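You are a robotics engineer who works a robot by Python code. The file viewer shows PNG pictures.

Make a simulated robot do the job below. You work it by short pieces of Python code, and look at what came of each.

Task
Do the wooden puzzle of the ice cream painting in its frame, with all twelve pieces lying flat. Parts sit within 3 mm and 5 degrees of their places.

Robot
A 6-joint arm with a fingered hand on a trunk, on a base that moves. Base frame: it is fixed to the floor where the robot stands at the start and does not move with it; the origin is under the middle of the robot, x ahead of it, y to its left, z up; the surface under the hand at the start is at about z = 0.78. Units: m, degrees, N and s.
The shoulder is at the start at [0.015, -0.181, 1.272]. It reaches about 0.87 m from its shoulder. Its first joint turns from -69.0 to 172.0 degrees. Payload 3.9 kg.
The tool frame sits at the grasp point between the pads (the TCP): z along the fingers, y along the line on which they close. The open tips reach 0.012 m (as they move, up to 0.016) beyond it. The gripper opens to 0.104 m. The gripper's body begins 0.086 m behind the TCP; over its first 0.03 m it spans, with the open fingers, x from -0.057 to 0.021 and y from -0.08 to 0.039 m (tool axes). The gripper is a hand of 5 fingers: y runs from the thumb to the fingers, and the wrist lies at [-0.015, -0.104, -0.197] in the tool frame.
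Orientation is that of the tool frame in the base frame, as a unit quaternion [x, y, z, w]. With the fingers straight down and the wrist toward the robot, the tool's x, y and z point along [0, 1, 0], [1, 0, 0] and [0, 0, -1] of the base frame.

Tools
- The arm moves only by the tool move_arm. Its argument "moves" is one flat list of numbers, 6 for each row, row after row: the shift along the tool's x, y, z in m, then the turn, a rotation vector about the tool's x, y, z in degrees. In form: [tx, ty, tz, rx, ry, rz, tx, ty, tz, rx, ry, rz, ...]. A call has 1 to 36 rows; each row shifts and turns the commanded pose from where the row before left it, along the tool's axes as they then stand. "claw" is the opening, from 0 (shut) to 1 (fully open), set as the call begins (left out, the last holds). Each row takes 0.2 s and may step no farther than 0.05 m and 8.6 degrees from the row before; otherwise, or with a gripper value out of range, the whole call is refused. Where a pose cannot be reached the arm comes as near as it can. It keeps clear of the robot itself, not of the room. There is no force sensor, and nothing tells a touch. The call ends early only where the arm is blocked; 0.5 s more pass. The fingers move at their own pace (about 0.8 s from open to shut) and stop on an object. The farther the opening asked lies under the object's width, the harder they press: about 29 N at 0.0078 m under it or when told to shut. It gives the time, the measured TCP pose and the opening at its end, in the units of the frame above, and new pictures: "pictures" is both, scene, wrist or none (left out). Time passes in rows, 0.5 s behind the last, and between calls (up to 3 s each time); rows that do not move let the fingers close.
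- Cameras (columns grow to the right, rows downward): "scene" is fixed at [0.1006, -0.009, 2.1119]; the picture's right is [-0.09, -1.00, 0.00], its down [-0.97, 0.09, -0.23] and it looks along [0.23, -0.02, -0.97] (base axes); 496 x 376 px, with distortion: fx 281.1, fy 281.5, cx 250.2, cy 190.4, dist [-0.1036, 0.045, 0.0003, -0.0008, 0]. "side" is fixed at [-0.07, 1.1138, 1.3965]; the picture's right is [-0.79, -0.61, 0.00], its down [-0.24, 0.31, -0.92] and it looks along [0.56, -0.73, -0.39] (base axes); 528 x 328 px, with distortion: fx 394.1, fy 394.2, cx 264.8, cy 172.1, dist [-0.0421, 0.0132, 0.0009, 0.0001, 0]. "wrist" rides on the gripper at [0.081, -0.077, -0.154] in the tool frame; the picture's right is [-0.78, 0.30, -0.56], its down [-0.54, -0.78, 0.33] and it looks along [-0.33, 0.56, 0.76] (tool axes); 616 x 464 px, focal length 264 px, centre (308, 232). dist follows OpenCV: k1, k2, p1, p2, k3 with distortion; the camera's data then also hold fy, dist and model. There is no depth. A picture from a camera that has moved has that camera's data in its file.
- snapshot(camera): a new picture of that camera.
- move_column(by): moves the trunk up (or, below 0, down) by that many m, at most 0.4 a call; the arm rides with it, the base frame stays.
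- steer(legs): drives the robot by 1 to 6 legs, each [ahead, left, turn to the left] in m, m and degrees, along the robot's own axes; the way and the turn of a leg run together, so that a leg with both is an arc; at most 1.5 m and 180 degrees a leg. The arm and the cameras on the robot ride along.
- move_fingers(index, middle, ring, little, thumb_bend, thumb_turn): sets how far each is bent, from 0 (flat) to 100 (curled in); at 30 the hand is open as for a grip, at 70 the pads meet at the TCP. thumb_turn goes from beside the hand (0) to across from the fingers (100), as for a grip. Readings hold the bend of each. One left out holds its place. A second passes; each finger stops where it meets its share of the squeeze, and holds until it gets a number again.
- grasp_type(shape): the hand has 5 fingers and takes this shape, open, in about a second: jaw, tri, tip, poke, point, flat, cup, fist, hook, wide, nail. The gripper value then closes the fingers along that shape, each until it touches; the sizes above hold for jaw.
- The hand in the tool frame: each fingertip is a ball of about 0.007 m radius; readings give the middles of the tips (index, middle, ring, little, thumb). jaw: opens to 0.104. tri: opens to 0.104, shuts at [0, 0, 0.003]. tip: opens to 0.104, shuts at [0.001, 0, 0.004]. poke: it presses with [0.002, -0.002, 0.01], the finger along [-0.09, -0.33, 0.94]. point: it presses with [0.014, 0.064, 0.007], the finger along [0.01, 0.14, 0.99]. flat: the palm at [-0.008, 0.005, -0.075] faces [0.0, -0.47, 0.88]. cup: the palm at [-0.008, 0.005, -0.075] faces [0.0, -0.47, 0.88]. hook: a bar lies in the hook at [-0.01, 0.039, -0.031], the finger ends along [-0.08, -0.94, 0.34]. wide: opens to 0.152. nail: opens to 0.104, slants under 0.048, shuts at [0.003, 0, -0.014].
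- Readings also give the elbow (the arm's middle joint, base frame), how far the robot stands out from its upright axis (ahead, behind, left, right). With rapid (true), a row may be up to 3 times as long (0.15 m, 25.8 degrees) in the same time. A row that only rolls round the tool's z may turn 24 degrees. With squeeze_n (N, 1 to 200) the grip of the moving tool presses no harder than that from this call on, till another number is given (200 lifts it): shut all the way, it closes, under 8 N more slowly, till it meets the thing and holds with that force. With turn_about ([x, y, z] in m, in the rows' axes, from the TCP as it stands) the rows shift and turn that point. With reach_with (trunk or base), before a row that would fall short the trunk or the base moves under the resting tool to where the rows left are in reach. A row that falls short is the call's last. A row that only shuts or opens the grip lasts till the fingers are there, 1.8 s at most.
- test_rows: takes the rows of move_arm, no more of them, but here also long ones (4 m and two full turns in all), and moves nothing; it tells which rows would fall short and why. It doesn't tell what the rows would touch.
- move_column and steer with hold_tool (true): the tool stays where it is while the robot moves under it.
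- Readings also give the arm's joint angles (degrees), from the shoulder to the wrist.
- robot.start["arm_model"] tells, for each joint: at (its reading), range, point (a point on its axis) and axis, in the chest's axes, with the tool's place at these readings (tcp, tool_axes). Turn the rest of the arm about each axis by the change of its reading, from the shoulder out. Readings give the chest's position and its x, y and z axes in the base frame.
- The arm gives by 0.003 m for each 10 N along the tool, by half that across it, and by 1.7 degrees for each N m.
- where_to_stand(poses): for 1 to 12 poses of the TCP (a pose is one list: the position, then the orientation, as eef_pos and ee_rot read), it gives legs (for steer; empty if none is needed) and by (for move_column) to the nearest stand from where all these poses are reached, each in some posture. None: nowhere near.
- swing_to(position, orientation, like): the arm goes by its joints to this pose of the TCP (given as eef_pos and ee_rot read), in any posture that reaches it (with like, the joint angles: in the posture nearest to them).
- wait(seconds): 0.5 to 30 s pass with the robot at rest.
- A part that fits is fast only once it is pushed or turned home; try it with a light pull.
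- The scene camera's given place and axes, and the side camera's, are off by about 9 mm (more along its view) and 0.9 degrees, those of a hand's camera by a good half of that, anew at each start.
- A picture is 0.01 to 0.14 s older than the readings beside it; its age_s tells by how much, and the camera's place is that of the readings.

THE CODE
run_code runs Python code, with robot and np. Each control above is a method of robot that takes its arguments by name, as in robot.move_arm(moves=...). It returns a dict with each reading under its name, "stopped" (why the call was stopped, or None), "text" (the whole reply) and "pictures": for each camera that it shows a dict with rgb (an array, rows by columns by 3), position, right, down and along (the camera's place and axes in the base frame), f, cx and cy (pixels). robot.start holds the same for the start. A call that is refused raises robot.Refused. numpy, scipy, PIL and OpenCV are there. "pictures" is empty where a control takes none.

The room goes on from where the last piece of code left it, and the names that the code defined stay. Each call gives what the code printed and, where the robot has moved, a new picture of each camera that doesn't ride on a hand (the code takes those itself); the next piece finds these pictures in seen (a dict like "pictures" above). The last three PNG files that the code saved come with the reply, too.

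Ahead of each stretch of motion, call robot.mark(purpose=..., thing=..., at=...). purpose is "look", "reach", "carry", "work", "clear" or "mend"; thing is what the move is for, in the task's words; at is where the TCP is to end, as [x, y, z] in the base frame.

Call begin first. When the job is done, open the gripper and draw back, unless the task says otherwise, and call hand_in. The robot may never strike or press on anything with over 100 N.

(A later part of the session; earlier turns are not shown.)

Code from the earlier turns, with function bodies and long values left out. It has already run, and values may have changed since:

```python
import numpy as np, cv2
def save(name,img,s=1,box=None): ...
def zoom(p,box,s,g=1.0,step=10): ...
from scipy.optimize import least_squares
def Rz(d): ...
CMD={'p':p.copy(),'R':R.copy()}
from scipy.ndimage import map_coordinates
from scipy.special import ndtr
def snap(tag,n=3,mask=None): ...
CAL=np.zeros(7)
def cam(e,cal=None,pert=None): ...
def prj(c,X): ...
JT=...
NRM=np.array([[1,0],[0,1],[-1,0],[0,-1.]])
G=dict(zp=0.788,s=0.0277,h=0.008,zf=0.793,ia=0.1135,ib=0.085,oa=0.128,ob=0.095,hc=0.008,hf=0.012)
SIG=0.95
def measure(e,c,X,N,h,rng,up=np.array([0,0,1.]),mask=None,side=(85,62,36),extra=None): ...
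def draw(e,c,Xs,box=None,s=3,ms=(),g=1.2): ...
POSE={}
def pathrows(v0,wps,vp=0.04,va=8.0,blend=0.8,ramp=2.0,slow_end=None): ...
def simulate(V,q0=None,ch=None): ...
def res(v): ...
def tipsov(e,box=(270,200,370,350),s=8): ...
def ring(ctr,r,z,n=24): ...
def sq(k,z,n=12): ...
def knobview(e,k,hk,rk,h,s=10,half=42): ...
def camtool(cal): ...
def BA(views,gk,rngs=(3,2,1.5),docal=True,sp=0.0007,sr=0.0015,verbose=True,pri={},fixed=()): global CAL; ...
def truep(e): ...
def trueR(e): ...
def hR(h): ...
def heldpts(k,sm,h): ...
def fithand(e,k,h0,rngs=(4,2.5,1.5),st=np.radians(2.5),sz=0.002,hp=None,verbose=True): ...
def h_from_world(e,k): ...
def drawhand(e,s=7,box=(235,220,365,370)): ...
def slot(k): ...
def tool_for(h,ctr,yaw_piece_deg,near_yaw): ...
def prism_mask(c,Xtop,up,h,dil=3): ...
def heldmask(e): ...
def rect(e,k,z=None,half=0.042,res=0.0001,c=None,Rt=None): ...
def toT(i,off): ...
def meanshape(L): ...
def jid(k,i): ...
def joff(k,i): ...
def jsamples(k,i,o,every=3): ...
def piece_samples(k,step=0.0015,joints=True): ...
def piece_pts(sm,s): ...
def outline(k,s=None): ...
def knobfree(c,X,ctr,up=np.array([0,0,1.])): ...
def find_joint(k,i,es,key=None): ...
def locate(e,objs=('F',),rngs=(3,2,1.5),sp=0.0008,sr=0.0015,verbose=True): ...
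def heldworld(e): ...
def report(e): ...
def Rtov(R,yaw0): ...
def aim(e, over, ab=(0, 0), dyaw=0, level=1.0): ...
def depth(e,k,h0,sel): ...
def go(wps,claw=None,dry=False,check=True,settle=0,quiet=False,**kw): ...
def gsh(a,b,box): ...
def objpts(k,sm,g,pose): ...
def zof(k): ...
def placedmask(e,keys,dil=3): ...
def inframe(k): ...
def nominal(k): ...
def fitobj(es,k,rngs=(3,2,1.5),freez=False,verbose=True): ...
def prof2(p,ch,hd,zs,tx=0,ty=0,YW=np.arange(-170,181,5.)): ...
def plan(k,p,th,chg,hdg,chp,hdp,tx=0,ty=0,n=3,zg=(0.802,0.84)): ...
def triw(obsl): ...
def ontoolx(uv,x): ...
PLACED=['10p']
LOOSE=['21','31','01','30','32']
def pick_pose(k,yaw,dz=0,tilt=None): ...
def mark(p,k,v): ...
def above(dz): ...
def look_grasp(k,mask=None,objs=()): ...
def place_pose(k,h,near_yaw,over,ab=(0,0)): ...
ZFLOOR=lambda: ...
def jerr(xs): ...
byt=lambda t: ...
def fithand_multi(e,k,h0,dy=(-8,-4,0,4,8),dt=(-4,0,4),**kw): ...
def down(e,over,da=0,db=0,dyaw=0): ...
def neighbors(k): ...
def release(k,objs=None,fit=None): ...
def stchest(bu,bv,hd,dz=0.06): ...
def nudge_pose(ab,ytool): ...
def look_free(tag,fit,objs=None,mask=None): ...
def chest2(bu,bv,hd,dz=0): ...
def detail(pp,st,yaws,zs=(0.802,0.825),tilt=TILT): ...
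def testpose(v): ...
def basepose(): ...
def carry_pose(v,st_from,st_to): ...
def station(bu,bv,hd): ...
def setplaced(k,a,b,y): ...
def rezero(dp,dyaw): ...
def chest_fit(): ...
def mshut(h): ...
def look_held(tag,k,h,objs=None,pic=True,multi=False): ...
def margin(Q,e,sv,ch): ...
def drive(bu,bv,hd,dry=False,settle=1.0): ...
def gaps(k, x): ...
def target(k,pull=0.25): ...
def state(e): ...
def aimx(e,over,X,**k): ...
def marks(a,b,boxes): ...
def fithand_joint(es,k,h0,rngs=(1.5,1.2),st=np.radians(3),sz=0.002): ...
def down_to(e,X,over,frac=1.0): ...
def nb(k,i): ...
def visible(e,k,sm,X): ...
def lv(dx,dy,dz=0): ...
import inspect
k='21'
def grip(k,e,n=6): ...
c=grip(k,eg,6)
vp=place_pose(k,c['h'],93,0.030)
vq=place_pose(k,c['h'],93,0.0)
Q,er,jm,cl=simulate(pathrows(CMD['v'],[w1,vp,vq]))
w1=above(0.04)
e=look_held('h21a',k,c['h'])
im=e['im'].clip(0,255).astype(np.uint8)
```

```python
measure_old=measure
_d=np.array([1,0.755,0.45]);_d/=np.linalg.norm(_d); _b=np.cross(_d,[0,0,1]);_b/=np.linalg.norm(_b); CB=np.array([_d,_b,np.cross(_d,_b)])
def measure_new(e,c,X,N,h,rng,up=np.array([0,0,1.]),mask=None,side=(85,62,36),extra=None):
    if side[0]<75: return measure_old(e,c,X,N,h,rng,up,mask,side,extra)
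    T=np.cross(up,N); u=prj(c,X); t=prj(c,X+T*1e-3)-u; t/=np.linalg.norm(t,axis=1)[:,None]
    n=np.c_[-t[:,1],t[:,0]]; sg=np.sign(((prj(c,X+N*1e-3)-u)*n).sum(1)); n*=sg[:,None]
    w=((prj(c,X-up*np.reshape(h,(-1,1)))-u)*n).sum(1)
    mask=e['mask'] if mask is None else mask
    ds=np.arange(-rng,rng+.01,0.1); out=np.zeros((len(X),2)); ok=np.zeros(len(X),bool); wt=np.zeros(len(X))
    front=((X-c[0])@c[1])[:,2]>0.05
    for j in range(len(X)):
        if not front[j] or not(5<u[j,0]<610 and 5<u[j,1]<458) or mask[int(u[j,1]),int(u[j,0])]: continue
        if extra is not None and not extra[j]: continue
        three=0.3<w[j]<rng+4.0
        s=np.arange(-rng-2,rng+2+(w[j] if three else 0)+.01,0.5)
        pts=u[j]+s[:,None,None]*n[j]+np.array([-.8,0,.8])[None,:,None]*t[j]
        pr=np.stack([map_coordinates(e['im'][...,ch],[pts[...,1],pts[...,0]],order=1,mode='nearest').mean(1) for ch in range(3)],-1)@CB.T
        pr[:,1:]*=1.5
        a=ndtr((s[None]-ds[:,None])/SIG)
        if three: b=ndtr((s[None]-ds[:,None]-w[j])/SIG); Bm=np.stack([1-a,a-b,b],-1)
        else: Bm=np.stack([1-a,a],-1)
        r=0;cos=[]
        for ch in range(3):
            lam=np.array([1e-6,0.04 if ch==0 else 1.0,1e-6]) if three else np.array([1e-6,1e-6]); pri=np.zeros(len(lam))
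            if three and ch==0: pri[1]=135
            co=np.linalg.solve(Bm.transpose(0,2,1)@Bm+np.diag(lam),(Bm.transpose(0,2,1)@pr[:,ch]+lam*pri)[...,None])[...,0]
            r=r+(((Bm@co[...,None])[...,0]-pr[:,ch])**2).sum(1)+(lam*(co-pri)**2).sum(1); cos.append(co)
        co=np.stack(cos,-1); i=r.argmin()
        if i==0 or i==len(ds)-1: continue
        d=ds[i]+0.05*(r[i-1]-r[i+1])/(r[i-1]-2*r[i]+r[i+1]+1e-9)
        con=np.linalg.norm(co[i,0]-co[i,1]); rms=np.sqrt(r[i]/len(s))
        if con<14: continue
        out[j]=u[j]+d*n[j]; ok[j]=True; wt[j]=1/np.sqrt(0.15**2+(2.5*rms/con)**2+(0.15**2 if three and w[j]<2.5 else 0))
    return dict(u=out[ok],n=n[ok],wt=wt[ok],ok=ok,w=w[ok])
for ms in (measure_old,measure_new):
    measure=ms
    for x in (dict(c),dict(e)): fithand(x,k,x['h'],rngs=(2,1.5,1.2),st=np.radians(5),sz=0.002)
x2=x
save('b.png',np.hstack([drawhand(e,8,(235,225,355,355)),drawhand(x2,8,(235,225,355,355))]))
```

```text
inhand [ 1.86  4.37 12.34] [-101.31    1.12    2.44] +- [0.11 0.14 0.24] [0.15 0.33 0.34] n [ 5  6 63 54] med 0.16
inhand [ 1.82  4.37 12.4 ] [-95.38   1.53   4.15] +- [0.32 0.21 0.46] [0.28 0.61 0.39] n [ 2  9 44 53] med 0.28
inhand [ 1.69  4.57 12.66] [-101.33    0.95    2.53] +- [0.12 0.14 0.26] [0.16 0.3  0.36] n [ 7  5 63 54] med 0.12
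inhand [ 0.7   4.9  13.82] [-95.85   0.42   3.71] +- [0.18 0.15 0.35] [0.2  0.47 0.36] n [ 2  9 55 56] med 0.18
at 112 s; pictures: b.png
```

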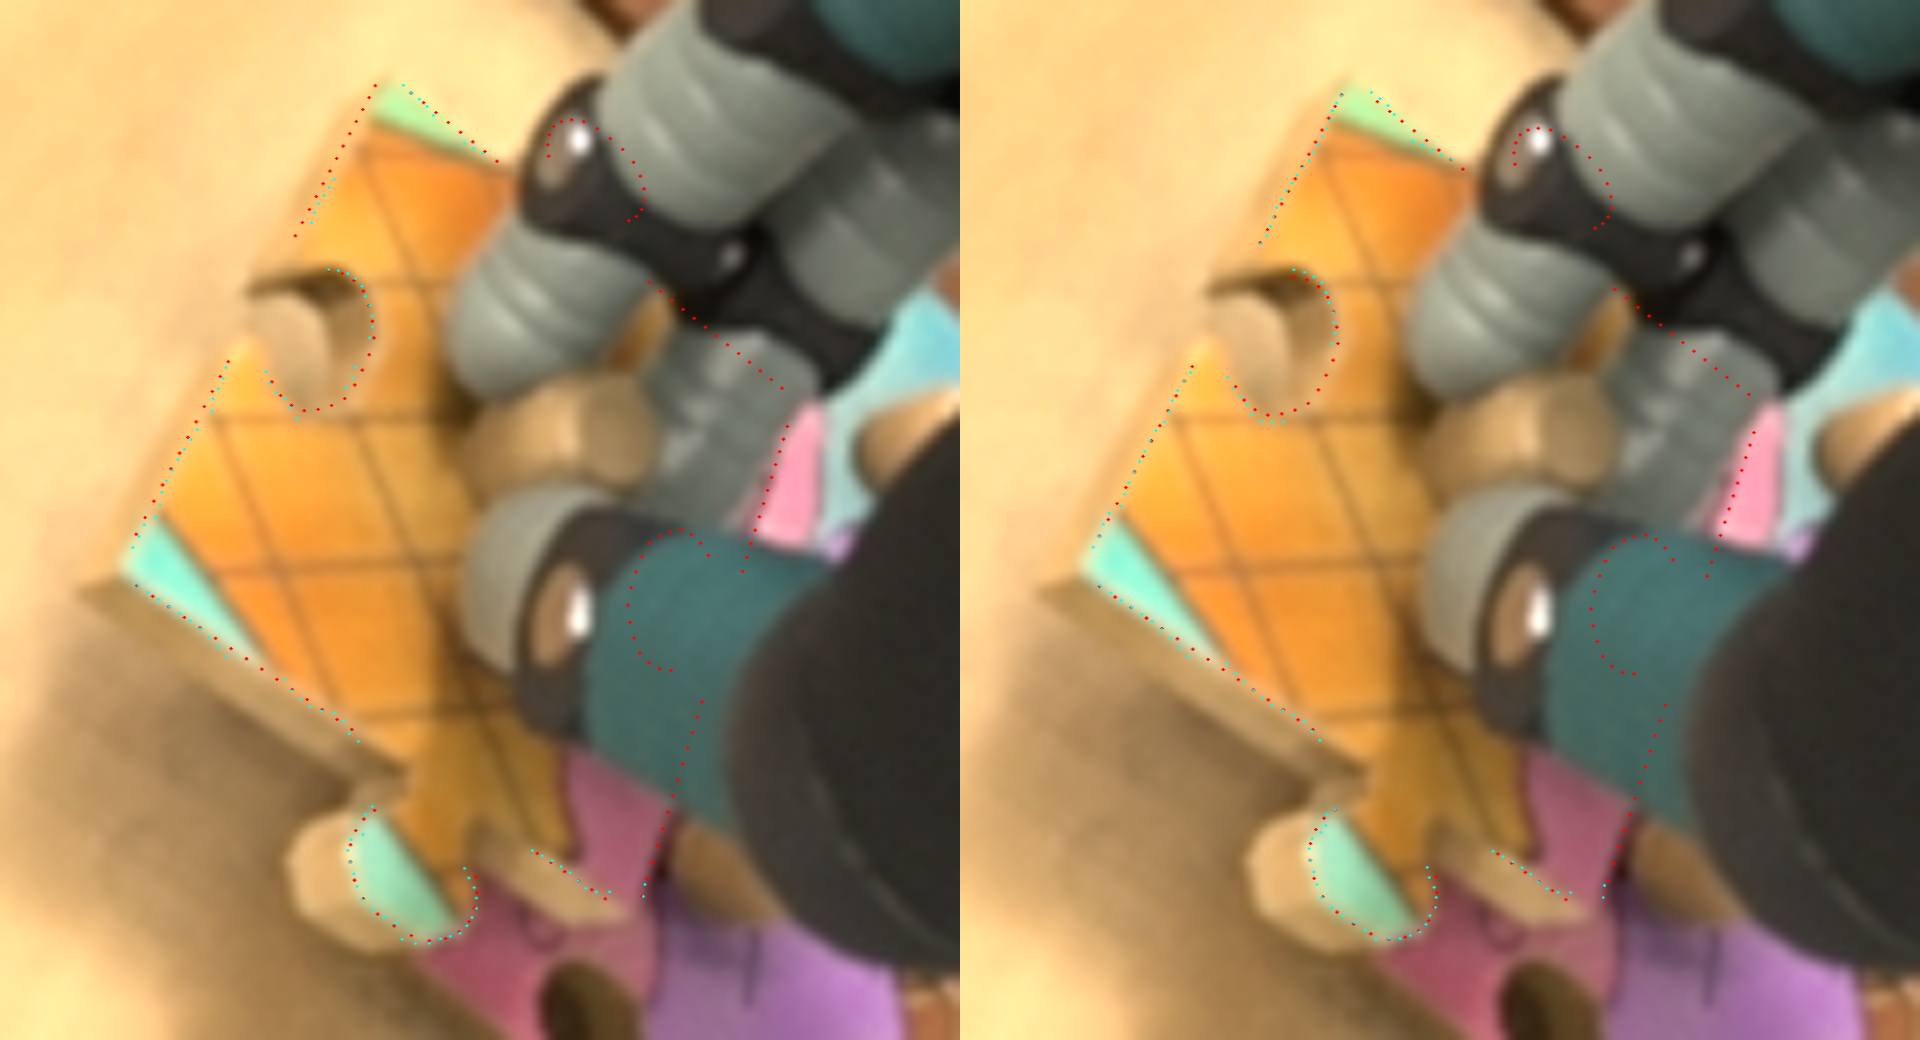

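```python
from scipy.ndimage import gaussian_filter, binary_erosion
def feat(im):
    L=np.log(im+8); return np.stack([gaussian_filter(L[...,i],0.6)-gaussian_filter(L[...,i],1.8) for i in range(3)],-1)
def texalign(ref,e,h0=None,st=np.radians(5),sz=0.003,show=False):
    k=ref['hk']; ct=camtool(CAL); g=np.arange(-0.0235,0.0236,0.0004); X=np.stack(np.meshgrid(g,g),-1).reshape(-1,2); X=np.c_[X,np.zeros(len(X))]
    ok=np.ones(len(X),bool)
    for i in range(4):
        if JT[k][i]<0:
            T=np.array([-NRM[i][1],NRM[i][0]]); ok&=np.linalg.norm(X[:,:2]-(NRM[i]*0.021+T*(joff(k,i) or 0)),axis=1)>0.0095
    h0=e['h'] if h0 is None else h0
    P=lambda h,X:prj(ct,X@hR(h).T+h[:3])
    for ee,h in((ref,ref['h']),(e,h0)):
        u=P(h,X); m=cv2.dilate(ee['mask'].astype(np.uint8),np.ones((5,5),np.uint8))
        for z in np.linspace(0,0.016,6): cv2.circle(m,tuple(P(h,np.array([[0,0,z]]))[0].round().astype(int).tolist()),12,1,-1)
        ok&=m[u[:,1].round().astype(int),u[:,0].round().astype(int)]==0
    X=X[ok]; F0,F1=feat(ref['im']),feat(e['im'])
    smp=lambda F,u:np.stack([map_coordinates(F[...,i],[u[:,1],u[:,0]],order=3,prefilter=True) for i in range(3)],-1)
    t=smp(F0,P(ref['h'],X))
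    def rr(v):
        x=((smp(F1,P(v,X))-t)/0.012).ravel(); return np.r_[0.25*np.sign(x)*np.sqrt(np.log1p(x*x)),(v[2]-ref['h'][2])/sz,(v[4:]-ref['h'][4:])/st]
    sol=least_squares(rr,h0,x_scale=[1e-3]*3+[0.02]*3,diff_step=None); h=sol.x; sd=np.sqrt(np.diag(np.linalg.pinv(sol.jac.T@sol.jac)))
    print('tex',(h[:3]*1e3).round(2),np.degrees(h[3:]).round(2),'+-',(sd[:3]*1e3).round(2),np.degrees(sd[3:]).round(2),len(X),'cost %.1f'%sol.cost); return h
measure=measure_new
fithand(c,k,c['h'],rngs=(1.5,1.2),st=np.radians(5),sz=0.002)
print('table says z',(c['R'].T@(np.array([*(c['p']+c['R']@c['h'][:3])[:2],G['zp']])-c['p']))*1e3, 'tilt',np.degrees((c['R']@hR(c['h']))[:2,2]))
texalign(c,e); texalign(c,e,x2['h'])
```

```text
inhand [ 1.69  4.57 12.65] [-101.33    0.95    2.53] +- [0.12 0.14 0.26] [0.16 0.3  0.36] n [ 7  5 63 54] med 0.12
table says z [ 1.73472581  4.48593112 14.71181626] tilt [0.13924678 0.3308764 ]
tex [ 1.28  4.64 13.03] [-95.62   1.03   3.12] +- [0.17 0.21 0.43] [0.16 0.32 0.28] 2594 cost 89.0
tex [ 1.28  4.65 13.05] [-95.6    1.05   3.1 ] +- [0.17 0.21 0.44] [0.16 0.33 0.29] 2554 cost 87.0
at 112 s; pictures: none, as the robot has not moved
```

```python
REF={}
def texalign(ref,e,h0=None,st=np.radians(5),sz=0.002,we=0.35):
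    k=ref['hk']; ct=camtool(CAL); g=np.arange(-0.0235,0.0236,0.0004); X=np.stack(np.meshgrid(g,g),-1).reshape(-1,2); X=np.c_[X,np.zeros(len(X))]
    ok=np.ones(len(X),bool)
    for i in range(4):
        if JT[k][i]<0:
            T=np.array([-NRM[i][1],NRM[i][0]]); ok&=np.linalg.norm(X[:,:2]-(NRM[i]*0.021+T*(joff(k,i) or 0)),axis=1)>0.0095
    h0=e['h'] if h0 is None else h0
    P=lambda h,X:prj(ct,X@hR(h).T+h[:3])
    for ee,h in((ref,ref['h']),(e,h0)):
        u=P(h,X); m=cv2.dilate(ee['mask'].astype(np.uint8),np.ones((5,5),np.uint8))
        for z in np.linspace(0,0.016,6): cv2.circle(m,tuple(P(h,np.array([[0,0,z]]))[0].round().astype(int).tolist()),12,1,-1)
        ok&=m[u[:,1].round().astype(int),u[:,0].round().astype(int)]==0
    X=X[ok]
    from scipy.ndimage import spline_filter, map_coordinates as mc
    F0,F1=[[spline_filter(f[...,i]) for i in range(3)] for f in(feat(ref['im']),feat(e['im']))]
    smp=lambda F,u:np.stack([mc(F[i],[u[:,1],u[:,0]],order=3,prefilter=False) for i in range(3)],-1)
    t=smp(F0,P(ref['h'],X)); m=e['hm']; rb=lambda x:np.sign(x)*np.sqrt(np.log1p(x*x))
    def rr(v):
        x=((smp(F1,P(v,X))-t)/0.012).ravel(); y=((prj(ct,heldpts(k,e['hs'],v)[0])-m['u'])*m['n']).sum(1)*m['wt']*0.6
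        return np.r_[0.25*rb(x),we/0.6*rb(y),(v[2]-ref['h'][2])/sz,(v[4:]-ref['h'][4:])/st]
    sol=least_squares(rr,h0,x_scale=[1e-3]*3+[0.02]*3); h=sol.x; sd=np.sqrt(np.diag(np.linalg.pinv(sol.jac.T@sol.jac)))
    print('tex   ',(h[:3]*1e3).round(2),np.degrees(h[3:]).round(2),'+-',(sd[:3]*1e3).round(2),np.degrees(sd[3:]).round(2),len(X),'cost %.1f'%sol.cost); e['h']=h; return h
def look_held(tag,k,h,objs=None,pic=True,multi=False,e=None):
    if e is None: e=snap(tag,mask=mshut(h))
    e['placed']=list(PLACED)
    h1=fithand(e,k,h,rngs=(3,2,1.5),st=np.radians(2.5),sz=0.001,verbose=False)
    d=((prj(camtool(CAL),heldpts(k,e['hs'],h1)[0])-e['hm']['u'])*e['hm']['n']).sum(1)
    if multi or (np.abs(d)<0.5).sum()<60 or np.median(np.abs(d))>0.25: fithand_multi(e,k,h,dy=(-12,-6,0,6,12))
    else: fithand(e,k,h1,rngs=(1.2,),st=np.radians(4),sz=0.002)
    if k in REF: texalign(REF[k],e)
    e['maskF']=e['mask']|heldmask(e); e['pert'][:3]=0.5*(e['pe']-[0,0,0.0007]-e['p'])
    if objs!=():
        locate(e,['F']+[o for o in LOOSE if o!=k] if objs is None else objs); s=state(e); print('STATE',s[0].round(2),'over %.2f'%s[1],'tilt',s[2].round(2))
    print('  w',e['w'],(e['tips'][[0,1,4]]*1e3).round(1).tolist())
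    if pic:
        nb_=[objpts(q,piece_samples(q[:2],0.003),G,POSE[q])[0] for q in PLACED] if objs!=() else []
        save('b.png',np.hstack([drawhand(e,6,(225,215,375,375)),cv2.resize(draw(e,cam(e),nb_,(185,175,415,405),4,g=1.3),(960,960))]))
    return e
REF[k]=c
e=look_held('h21a',k,x2['h'],e=e)
keep={q:POSE[q].copy() for q in PLACED}
for q in PLACED:
    print(q,'was',inframe(q).round(2))
    try: fitobj([e],q,rngs=(2,1.5,1.2))
    except Exception as ex: print(ex)
new={q:POSE[q].copy() for q in PLACED}; POSE.update(keep)
```

```text
inhand [ 0.65  4.93 13.94] [-95.87   0.35   3.76] +- [0.18 0.15 0.35] [0.2  0.47 0.37] n [ 2  9 55 56] med 0.18
tex    [ 1.2   4.73 13.1 ] [-95.56   0.73   3.05] +- [0.15 0.18 0.34] [0.14 0.35 0.26] 2552 cost 96.4
locate n 406 med 0.11 pert [0.1  0.29 1.18] [0.12 0.17 0.04] +- [0.05 0.03 0.06] true-cmd [ 1.79 -1.72  1.42]
STATE [0.36 0.08 5.89] over 29.00 tilt [-0.79  0.28]
  w 0.0036 [[8.2, 13.8, 3.9], [-9.1, 8.9, 3.4], [-0.2, -5.9, 2.7]]
10p was [-0.4   0.64 -0.19]
10p [-0.4   0.78  0.05] dz -0.00 +- [9.87 1.63 2.17 0.  ] n 11 med 0.02
01p was [-0.6  0.5  0.2]
01p [-0.52  0.89 -0.3 ] dz 0.00 +- [0.07 0.06 0.15 0.  ] n 93 med 0.14
11p was [0.15 0.25 0.4 ]
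11p [ 0.04 -0.09  0.24] dz 0.00 +- [0.1  0.04 0.18 0.  ] n 60 med 0.09
at 112 s; pictures: b.png
```

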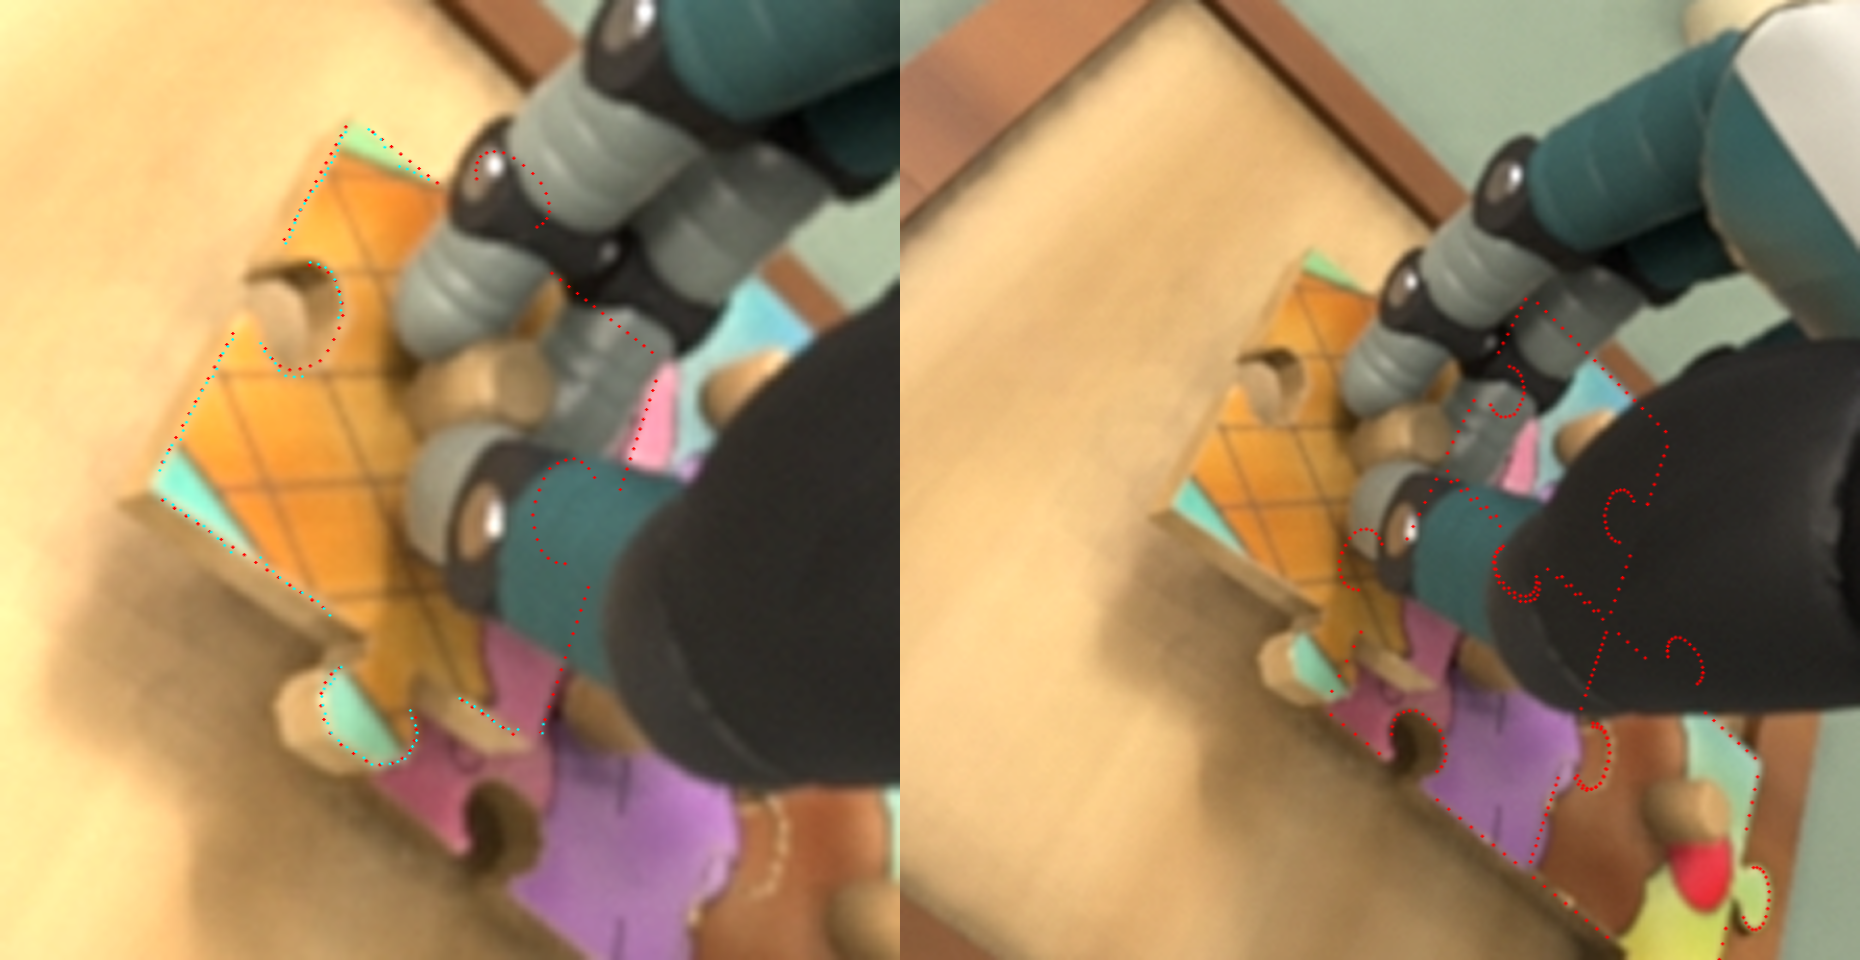

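```python
setplaced('11p',0.08,0.05,0.3); setplaced('01p',-0.5,0.7,-0.1)
X=target(k)
v1=aimx(e,0.017,X); v2=aimx(e,0.0105,X)
go([v1,v2],settle=4,vp=0.012,va=4,quiet=True)
e=look_held('h21b',k,e['h'])
```

```text
target [ 0.05 -0.21  0.25] min gap 0.77
inhand [ 1.44  4.92 12.8 ] [-93.26  -1.04   2.29] +- [0.14 0.12 0.26] [0.19 0.52 0.32] n [ 1  8 56 58] med 0.17
tex    [ 1.29  4.91 12.96] [-93.28  -0.86   1.89] +- [0.14 0.16 0.31] [0.14 0.39 0.26] 2573 cost 105.1
locate n 410 med 0.09 pert [-0.35 -0.52  0.65] [-0.12  0.05 -0.04] +- [0.04 0.03 0.05] true-cmd [ 2.76 -2.12  1.53]
STATE [ 1.09 -0.18  2.78] over 10.73 tilt [-1.3  -1.08]
  w 0.0043 [[8.2, 13.8, 3.9], [-8.8, 8.9, 3.0], [-0.2, -5.9, 2.7]]
at 113 s; pictures: scene, side, b.png
```

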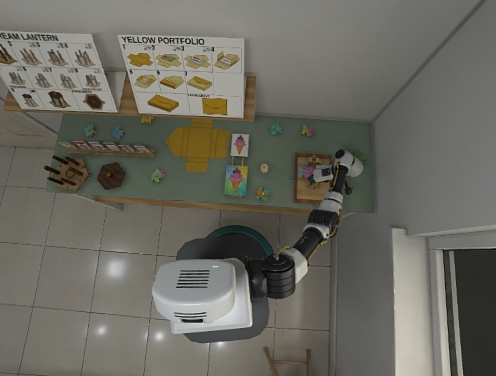

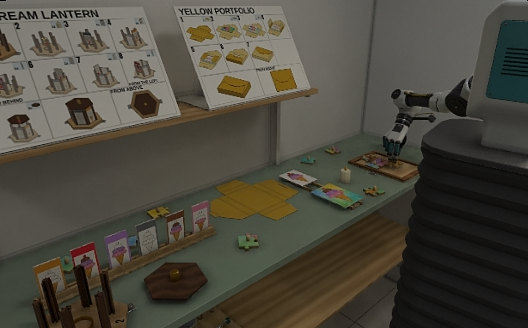

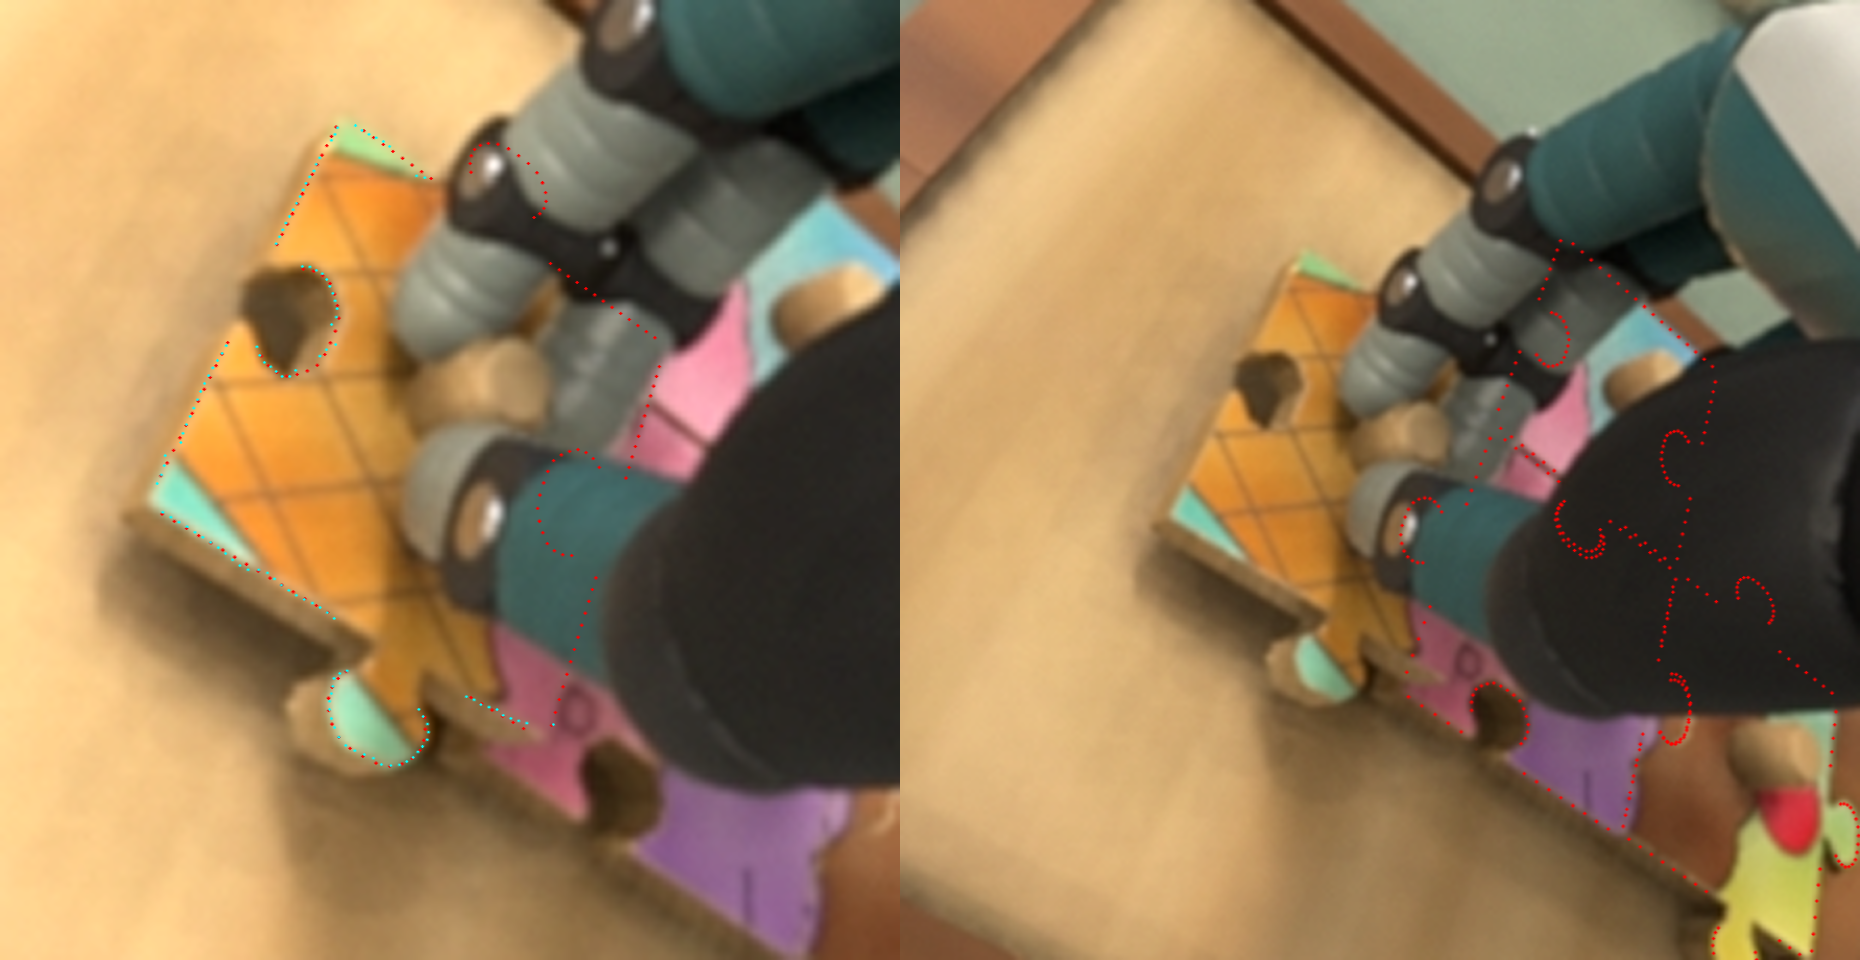

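```python
e2=look_held('h21c',k,e['h'],pic=False); e3=look_held('h21d',k,e2['h'],pic=False)
print(e2['pic'].keys(), e2['pic'].get('age_s'))
```

```text
inhand [ 1.45  4.91 12.81] [-93.24  -0.93   2.31] +- [0.15 0.13 0.26] [0.19 0.52 0.33] n [ 1  8 57 58] med 0.17
tex    [ 1.28  4.92 12.98] [-93.3   -0.93   1.88] +- [0.13 0.16 0.31] [0.14 0.38 0.26] 2573 cost 103.1
locate n 411 med 0.09 pert [-0.37 -0.52  0.65] [-0.12  0.05 -0.05] +- [0.04 0.03 0.05] true-cmd [ 2.74 -2.12  1.52]
STATE [ 1.08 -0.17  2.75] over 10.71 tilt [-1.37 -1.1 ]
  w 0.0043 [[8.2, 13.8, 3.9], [-8.8, 8.9, 3.0], [-0.2, -5.9, 2.7]]
inhand [ 1.43  4.93 12.82] [-93.25  -1.06   2.25] +- [0.15 0.13 0.26] [0.19 0.51 0.32] n [ 1  8 56 58] med 0.17
tex    [ 1.26  4.94 12.99] [-93.28  -0.97   1.84] +- [0.14 0.16 0.31] [0.14 0.38 0.26] 2573 cost 101.1
locate n 408 med 0.09 pert [-0.36 -0.52  0.65] [-0.12  0.05 -0.05] +- [0.04 0.03 0.05] true-cmd [ 2.75 -2.12  1.53]
STATE [ 1.11 -0.14  2.77] over 10.71 tilt [-1.4  -1.15]
  w 0.0043 [[8.2, 13.8, 3.9], [-8.8, 8.9, 3.0], [-0.2, -5.9, 2.7]]
dict_keys(['position', 'right', 'down', 'along', 'f', 'cx', 'cy', 'age_s', 'rgb']) 0.046
at 113 s; pictures: none, as the robot has not moved
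```

```python
e=e3
Xa=X+[-0.25,0,-0.8]
v1=aimx(e,0.0100,Xa,level=0.9); v2=v1-[0,0,0.0044,0,0,0]
go([v1,v1,v2],settle=3,vp=0.003,va=2.5,blend=0.3,ramp=1.0,quiet=True)
e=look_held('h21e',k,e['h'])
```

```text
inhand [ 1.39  4.86 12.96] [-93.07  -0.97   2.22] +- [0.14 0.12 0.28] [0.19 0.6  0.33] n [ 1  8 61 56] med 0.17
tex    [ 1.34  4.9  13.  ] [-93.04  -1.18   1.76] +- [0.14 0.16 0.31] [0.14 0.39 0.26] 2576 cost 102.4
locate n 411 med 0.11 pert [-0.17 -1.08  1.03] [-0.1   0.08 -0.01] +- [0.03 0.03 0.05] true-cmd [ 2.26 -1.68  2.25]
STATE [-0.75  0.24 -0.33] over 6.34 tilt [-0.46 -0.5 ]
  w 0.0043 [[8.2, 13.8, 3.9], [-8.8, 8.9, 3.0], [-0.2, -5.9, 2.7]]
at 115 s; pictures: scene, side, b.png
```

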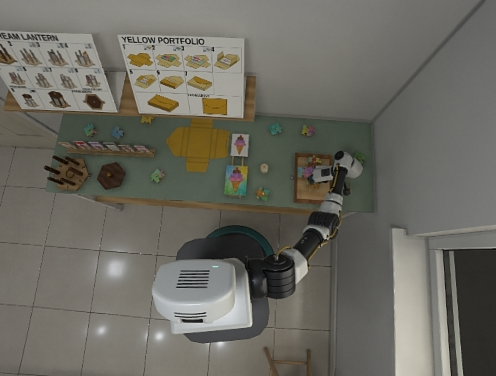

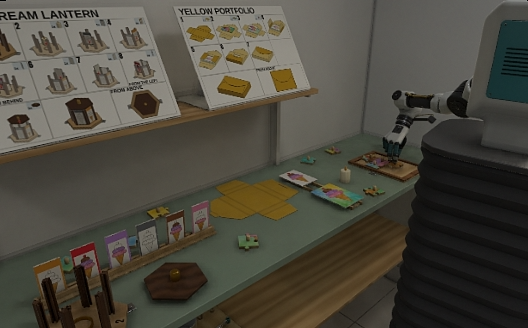

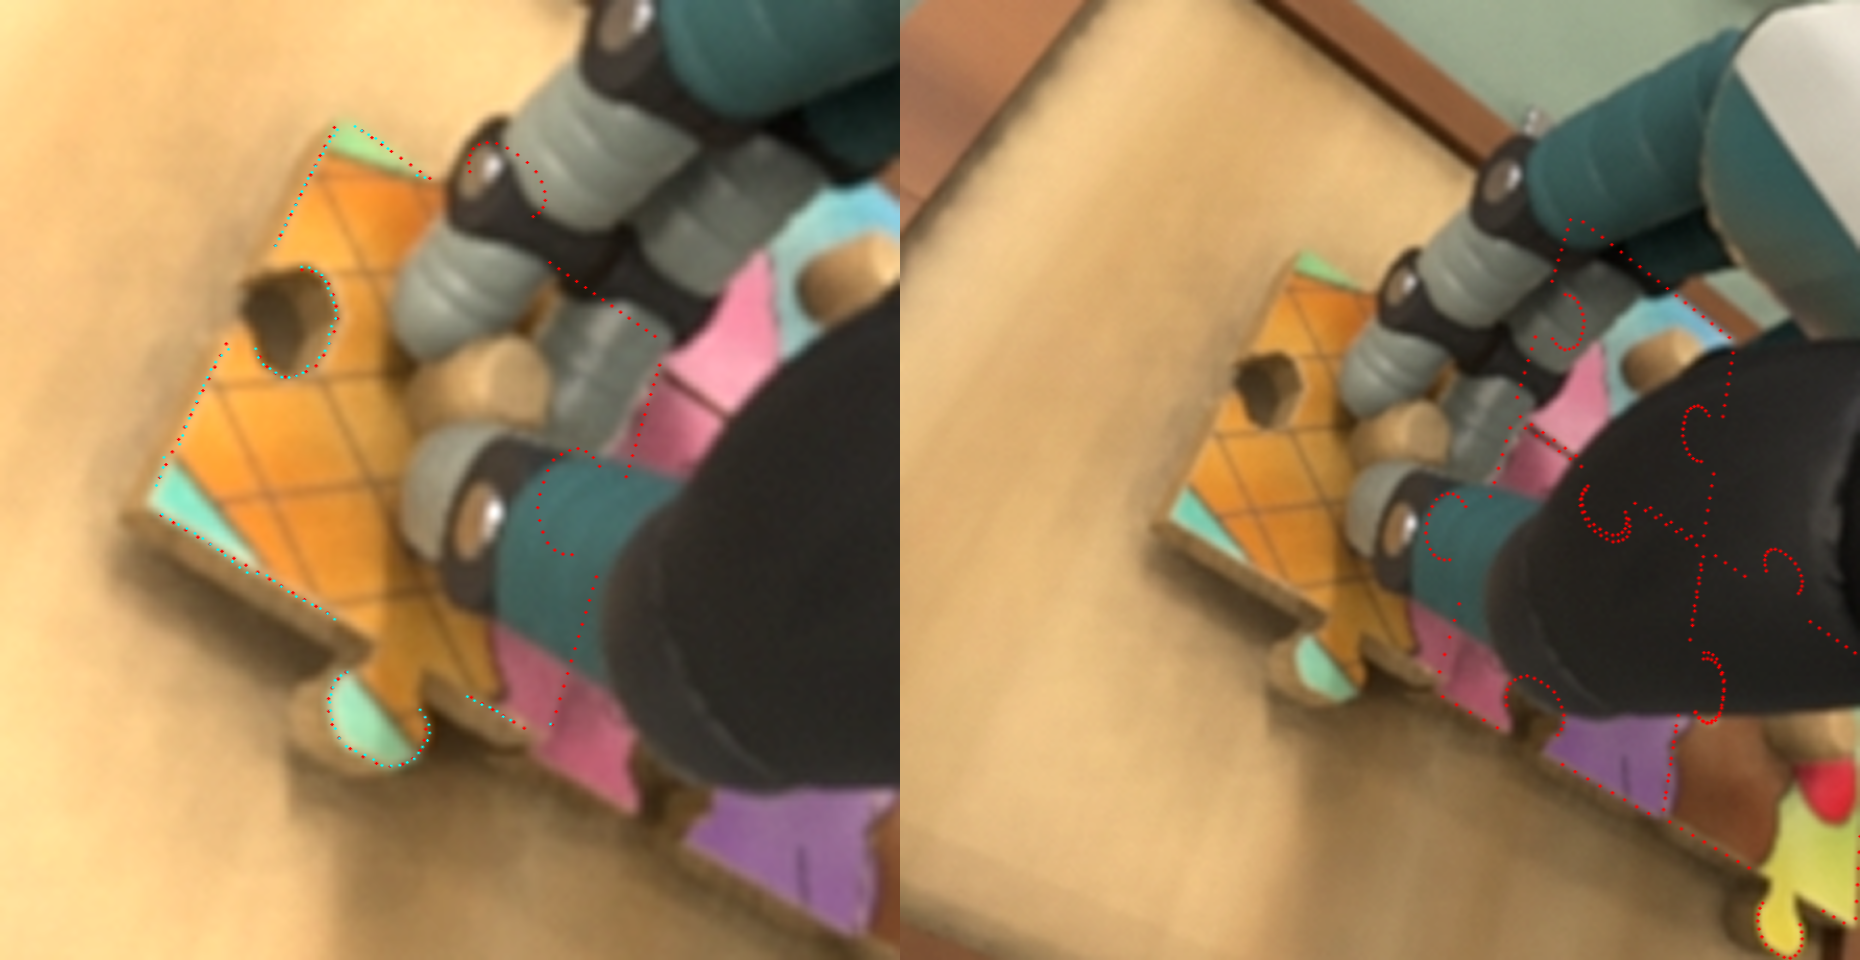

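```python
v=down_to(e,X,-0.0004,0.8)
go([v],settle=3,vp=0.003,ramp=1.0,quiet=True)
e=look_held('h21f',k,e['h'])
```

```text
inhand [ 1.56  4.86 12.98] [-92.99  -0.63   2.07] +- [0.12 0.11 0.27] [0.17 0.51 0.31] n [ 1  7 63 59] med 0.16
tex    [ 1.48  4.85 12.94] [-93.03  -0.61   2.05] +- [0.13 0.16 0.32] [0.14 0.37 0.26] 2594 cost 103.2
locate n 409 med 0.11 pert [ 1.09  0.46 -0.63] [-0.16  0.07 -0.06] +- [0.03 0.02 0.05] true-cmd [ 1.69 -2.    1.94]
STATE [-0.83 -0.64 -0.3 ] over -0.66 tilt [ 0.11 -0.16]
  w 0.0043 [[8.2, 13.8, 3.9], [-8.8, 8.9, 3.0], [-0.2, -6.4, 3.2]]
at 116 s; pictures: scene, side, b.png
```

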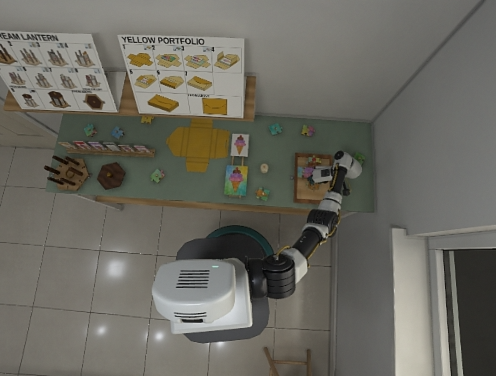

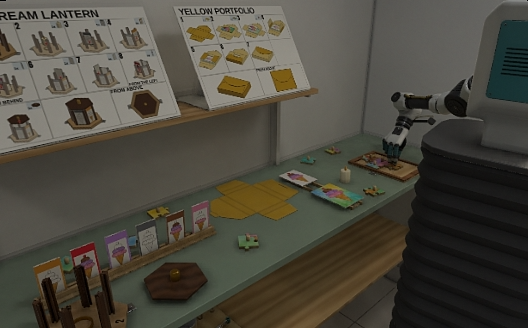

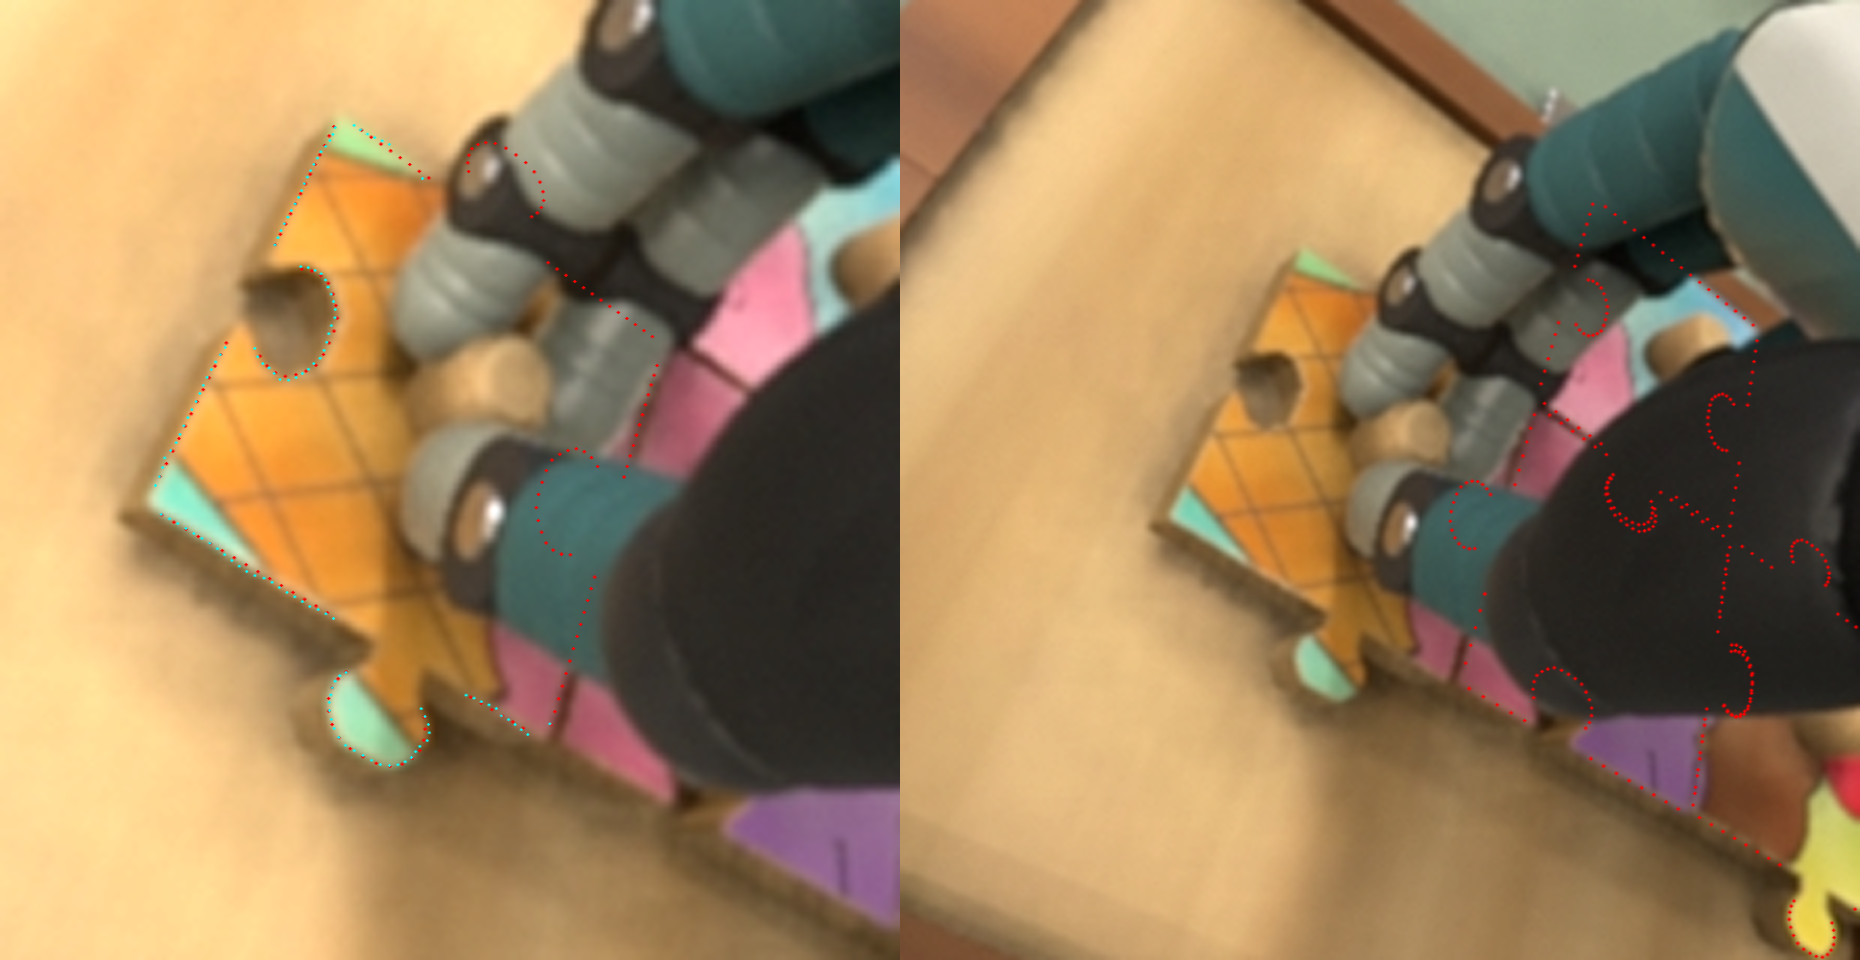

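```python
def fit_down(e,fit=None):
    k=e['hk']; x=dict(e); x['placed']=list(PLACED)+([k+'p'] if k+'p' not in PLACED else []); s=state(e)[0]; setplaced(k+'p',*s)
    out={}
    keep={q:POSE[q].copy() for q in PLACED}
    for q in [k+'p']+(neighbors(k) if fit is None else fit):
        try: fitobj([x],q,rngs=(2,1.5,1.2)); out[q]=inframe(q)
        except Exception as ex: print(q,'not seen')
    POSE.update(keep); return out
o=fit_down(e,['11p','01p','10p'])
```

```text
numpy/_core/fromnumeric.py:3860: RuntimeWarning: Mean of empty slice.
  return _methods._mean(a, axis=axis, dtype=dtype,
numpy/_core/_methods.py:144: RuntimeWarning: invalid value encountered in scalar divide
  ret = ret.dtype.type(ret / rcount)
21p [-0.83 -0.64 -0.3 ] dz 0.00 +- [10.   10.   17.19  0.  ] n 0 med nan
11p [ 0.1  -0.16  0.67] dz 0.00 +- [9.88 1.52 0.17 0.  ] n 26 med 0.11
01p [-0.58  0.86 -0.19] dz 0.00 +- [0.09 0.07 0.17 0.  ] n 89 med 0.16
10p [ -7.37   8.   -15.77] dz 0.00 +- [1.72 5.48 9.73 0.  ] n 6 med 0.17
at 116 s; pictures: none, as the robot has not moved
```

```python
import warnings; warnings.filterwarnings('ignore')
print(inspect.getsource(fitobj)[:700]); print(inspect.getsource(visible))
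def fit_down(e,fit=None):
    k=e['hk']; x=dict(e); x['maskF']=e['mask']; x['placed']=list(PLACED)+([k+'p'] if k+'p' not in PLACED else []); s=state(e)[0]; setplaced(k+'p',*s)
    out={}
    keep={q:POSE[q].copy() for q in PLACED}
    for q in [k+'p']+(neighbors(k) if fit is None else fit):
        try: fitobj([x],q,rngs=(2,1.5,1.2)); out[q]=inframe(q)
        except Exception as ex: print(q,'not seen')
    POSE.update(keep); return out
o=fit_down(e,['11p'])
```

```text
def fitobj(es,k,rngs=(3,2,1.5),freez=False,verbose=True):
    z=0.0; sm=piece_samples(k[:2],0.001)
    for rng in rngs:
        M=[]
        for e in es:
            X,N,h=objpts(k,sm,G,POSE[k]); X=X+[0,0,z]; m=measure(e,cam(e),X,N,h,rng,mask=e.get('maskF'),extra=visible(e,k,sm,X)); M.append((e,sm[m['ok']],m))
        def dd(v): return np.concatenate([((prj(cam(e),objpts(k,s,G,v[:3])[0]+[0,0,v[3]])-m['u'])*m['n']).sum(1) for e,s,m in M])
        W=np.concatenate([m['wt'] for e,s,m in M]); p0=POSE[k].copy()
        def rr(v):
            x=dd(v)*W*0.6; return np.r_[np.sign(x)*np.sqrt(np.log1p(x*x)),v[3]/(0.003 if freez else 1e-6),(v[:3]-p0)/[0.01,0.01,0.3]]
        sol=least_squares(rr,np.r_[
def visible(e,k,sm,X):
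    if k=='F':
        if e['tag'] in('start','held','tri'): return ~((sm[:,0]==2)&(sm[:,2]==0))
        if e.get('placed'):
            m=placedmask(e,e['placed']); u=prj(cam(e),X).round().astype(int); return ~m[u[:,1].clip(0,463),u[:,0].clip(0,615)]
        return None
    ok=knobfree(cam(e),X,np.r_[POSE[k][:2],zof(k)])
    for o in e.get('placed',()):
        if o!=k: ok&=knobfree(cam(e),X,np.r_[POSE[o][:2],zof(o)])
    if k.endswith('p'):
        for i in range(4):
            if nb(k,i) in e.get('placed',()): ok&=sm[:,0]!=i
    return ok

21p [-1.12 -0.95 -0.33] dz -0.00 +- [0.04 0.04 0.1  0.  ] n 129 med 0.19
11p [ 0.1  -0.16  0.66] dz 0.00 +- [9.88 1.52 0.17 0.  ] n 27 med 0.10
at 116 s; pictures: none, as the robot has not moved
```

```python
Rf=Rz(np.degrees(POSE['F'][2]))
v=CMD['v']+np.r_[Rf@np.array([0.0009,0.0006,0.0002]),0.4,0,0]
go([v],settle=2,ramp=0.5,quiet=True)
e=look_held('h21g',k,e['h']); o=fit_down(e,['11p'])
```

```text
inhand [ 1.78  4.54 12.56] [-94.95  -0.98   2.1 ] +- [0.13 0.11 0.25] [0.18 0.49 0.31] n [ 2  7 62 58] med 0.18
tex    [ 1.58  4.59 12.83] [-95.14  -0.87   2.23] +- [0.13 0.14 0.29] [0.13 0.35 0.23] 2623 cost 103.2
locate n 410 med 0.10 pert [-0.11 -0.42  0.7 ] [-0.07  0.13  0.02] +- [0.03 0.02 0.05] true-cmd [ 1.92 -2.22  1.67]
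STATE [ 0.19 -0.52 -1.87] over -0.63 tilt [-0.06 -0.03]
  w 0.0043 [[8.2, 13.8, 3.9], [-8.8, 8.9, 3.0], [-0.2, -6.4, 3.2]]
21p [-0.16 -0.75 -1.7 ] dz -0.00 +- [0.05 0.04 0.1  0.  ] n 125 med 0.17
11p [ 0.1  -0.45  0.78] dz 0.00 +- [9.89 1.49 0.16 0.  ] n 33 med 0.09
at 117 s; pictures: scene, side, b.png
```

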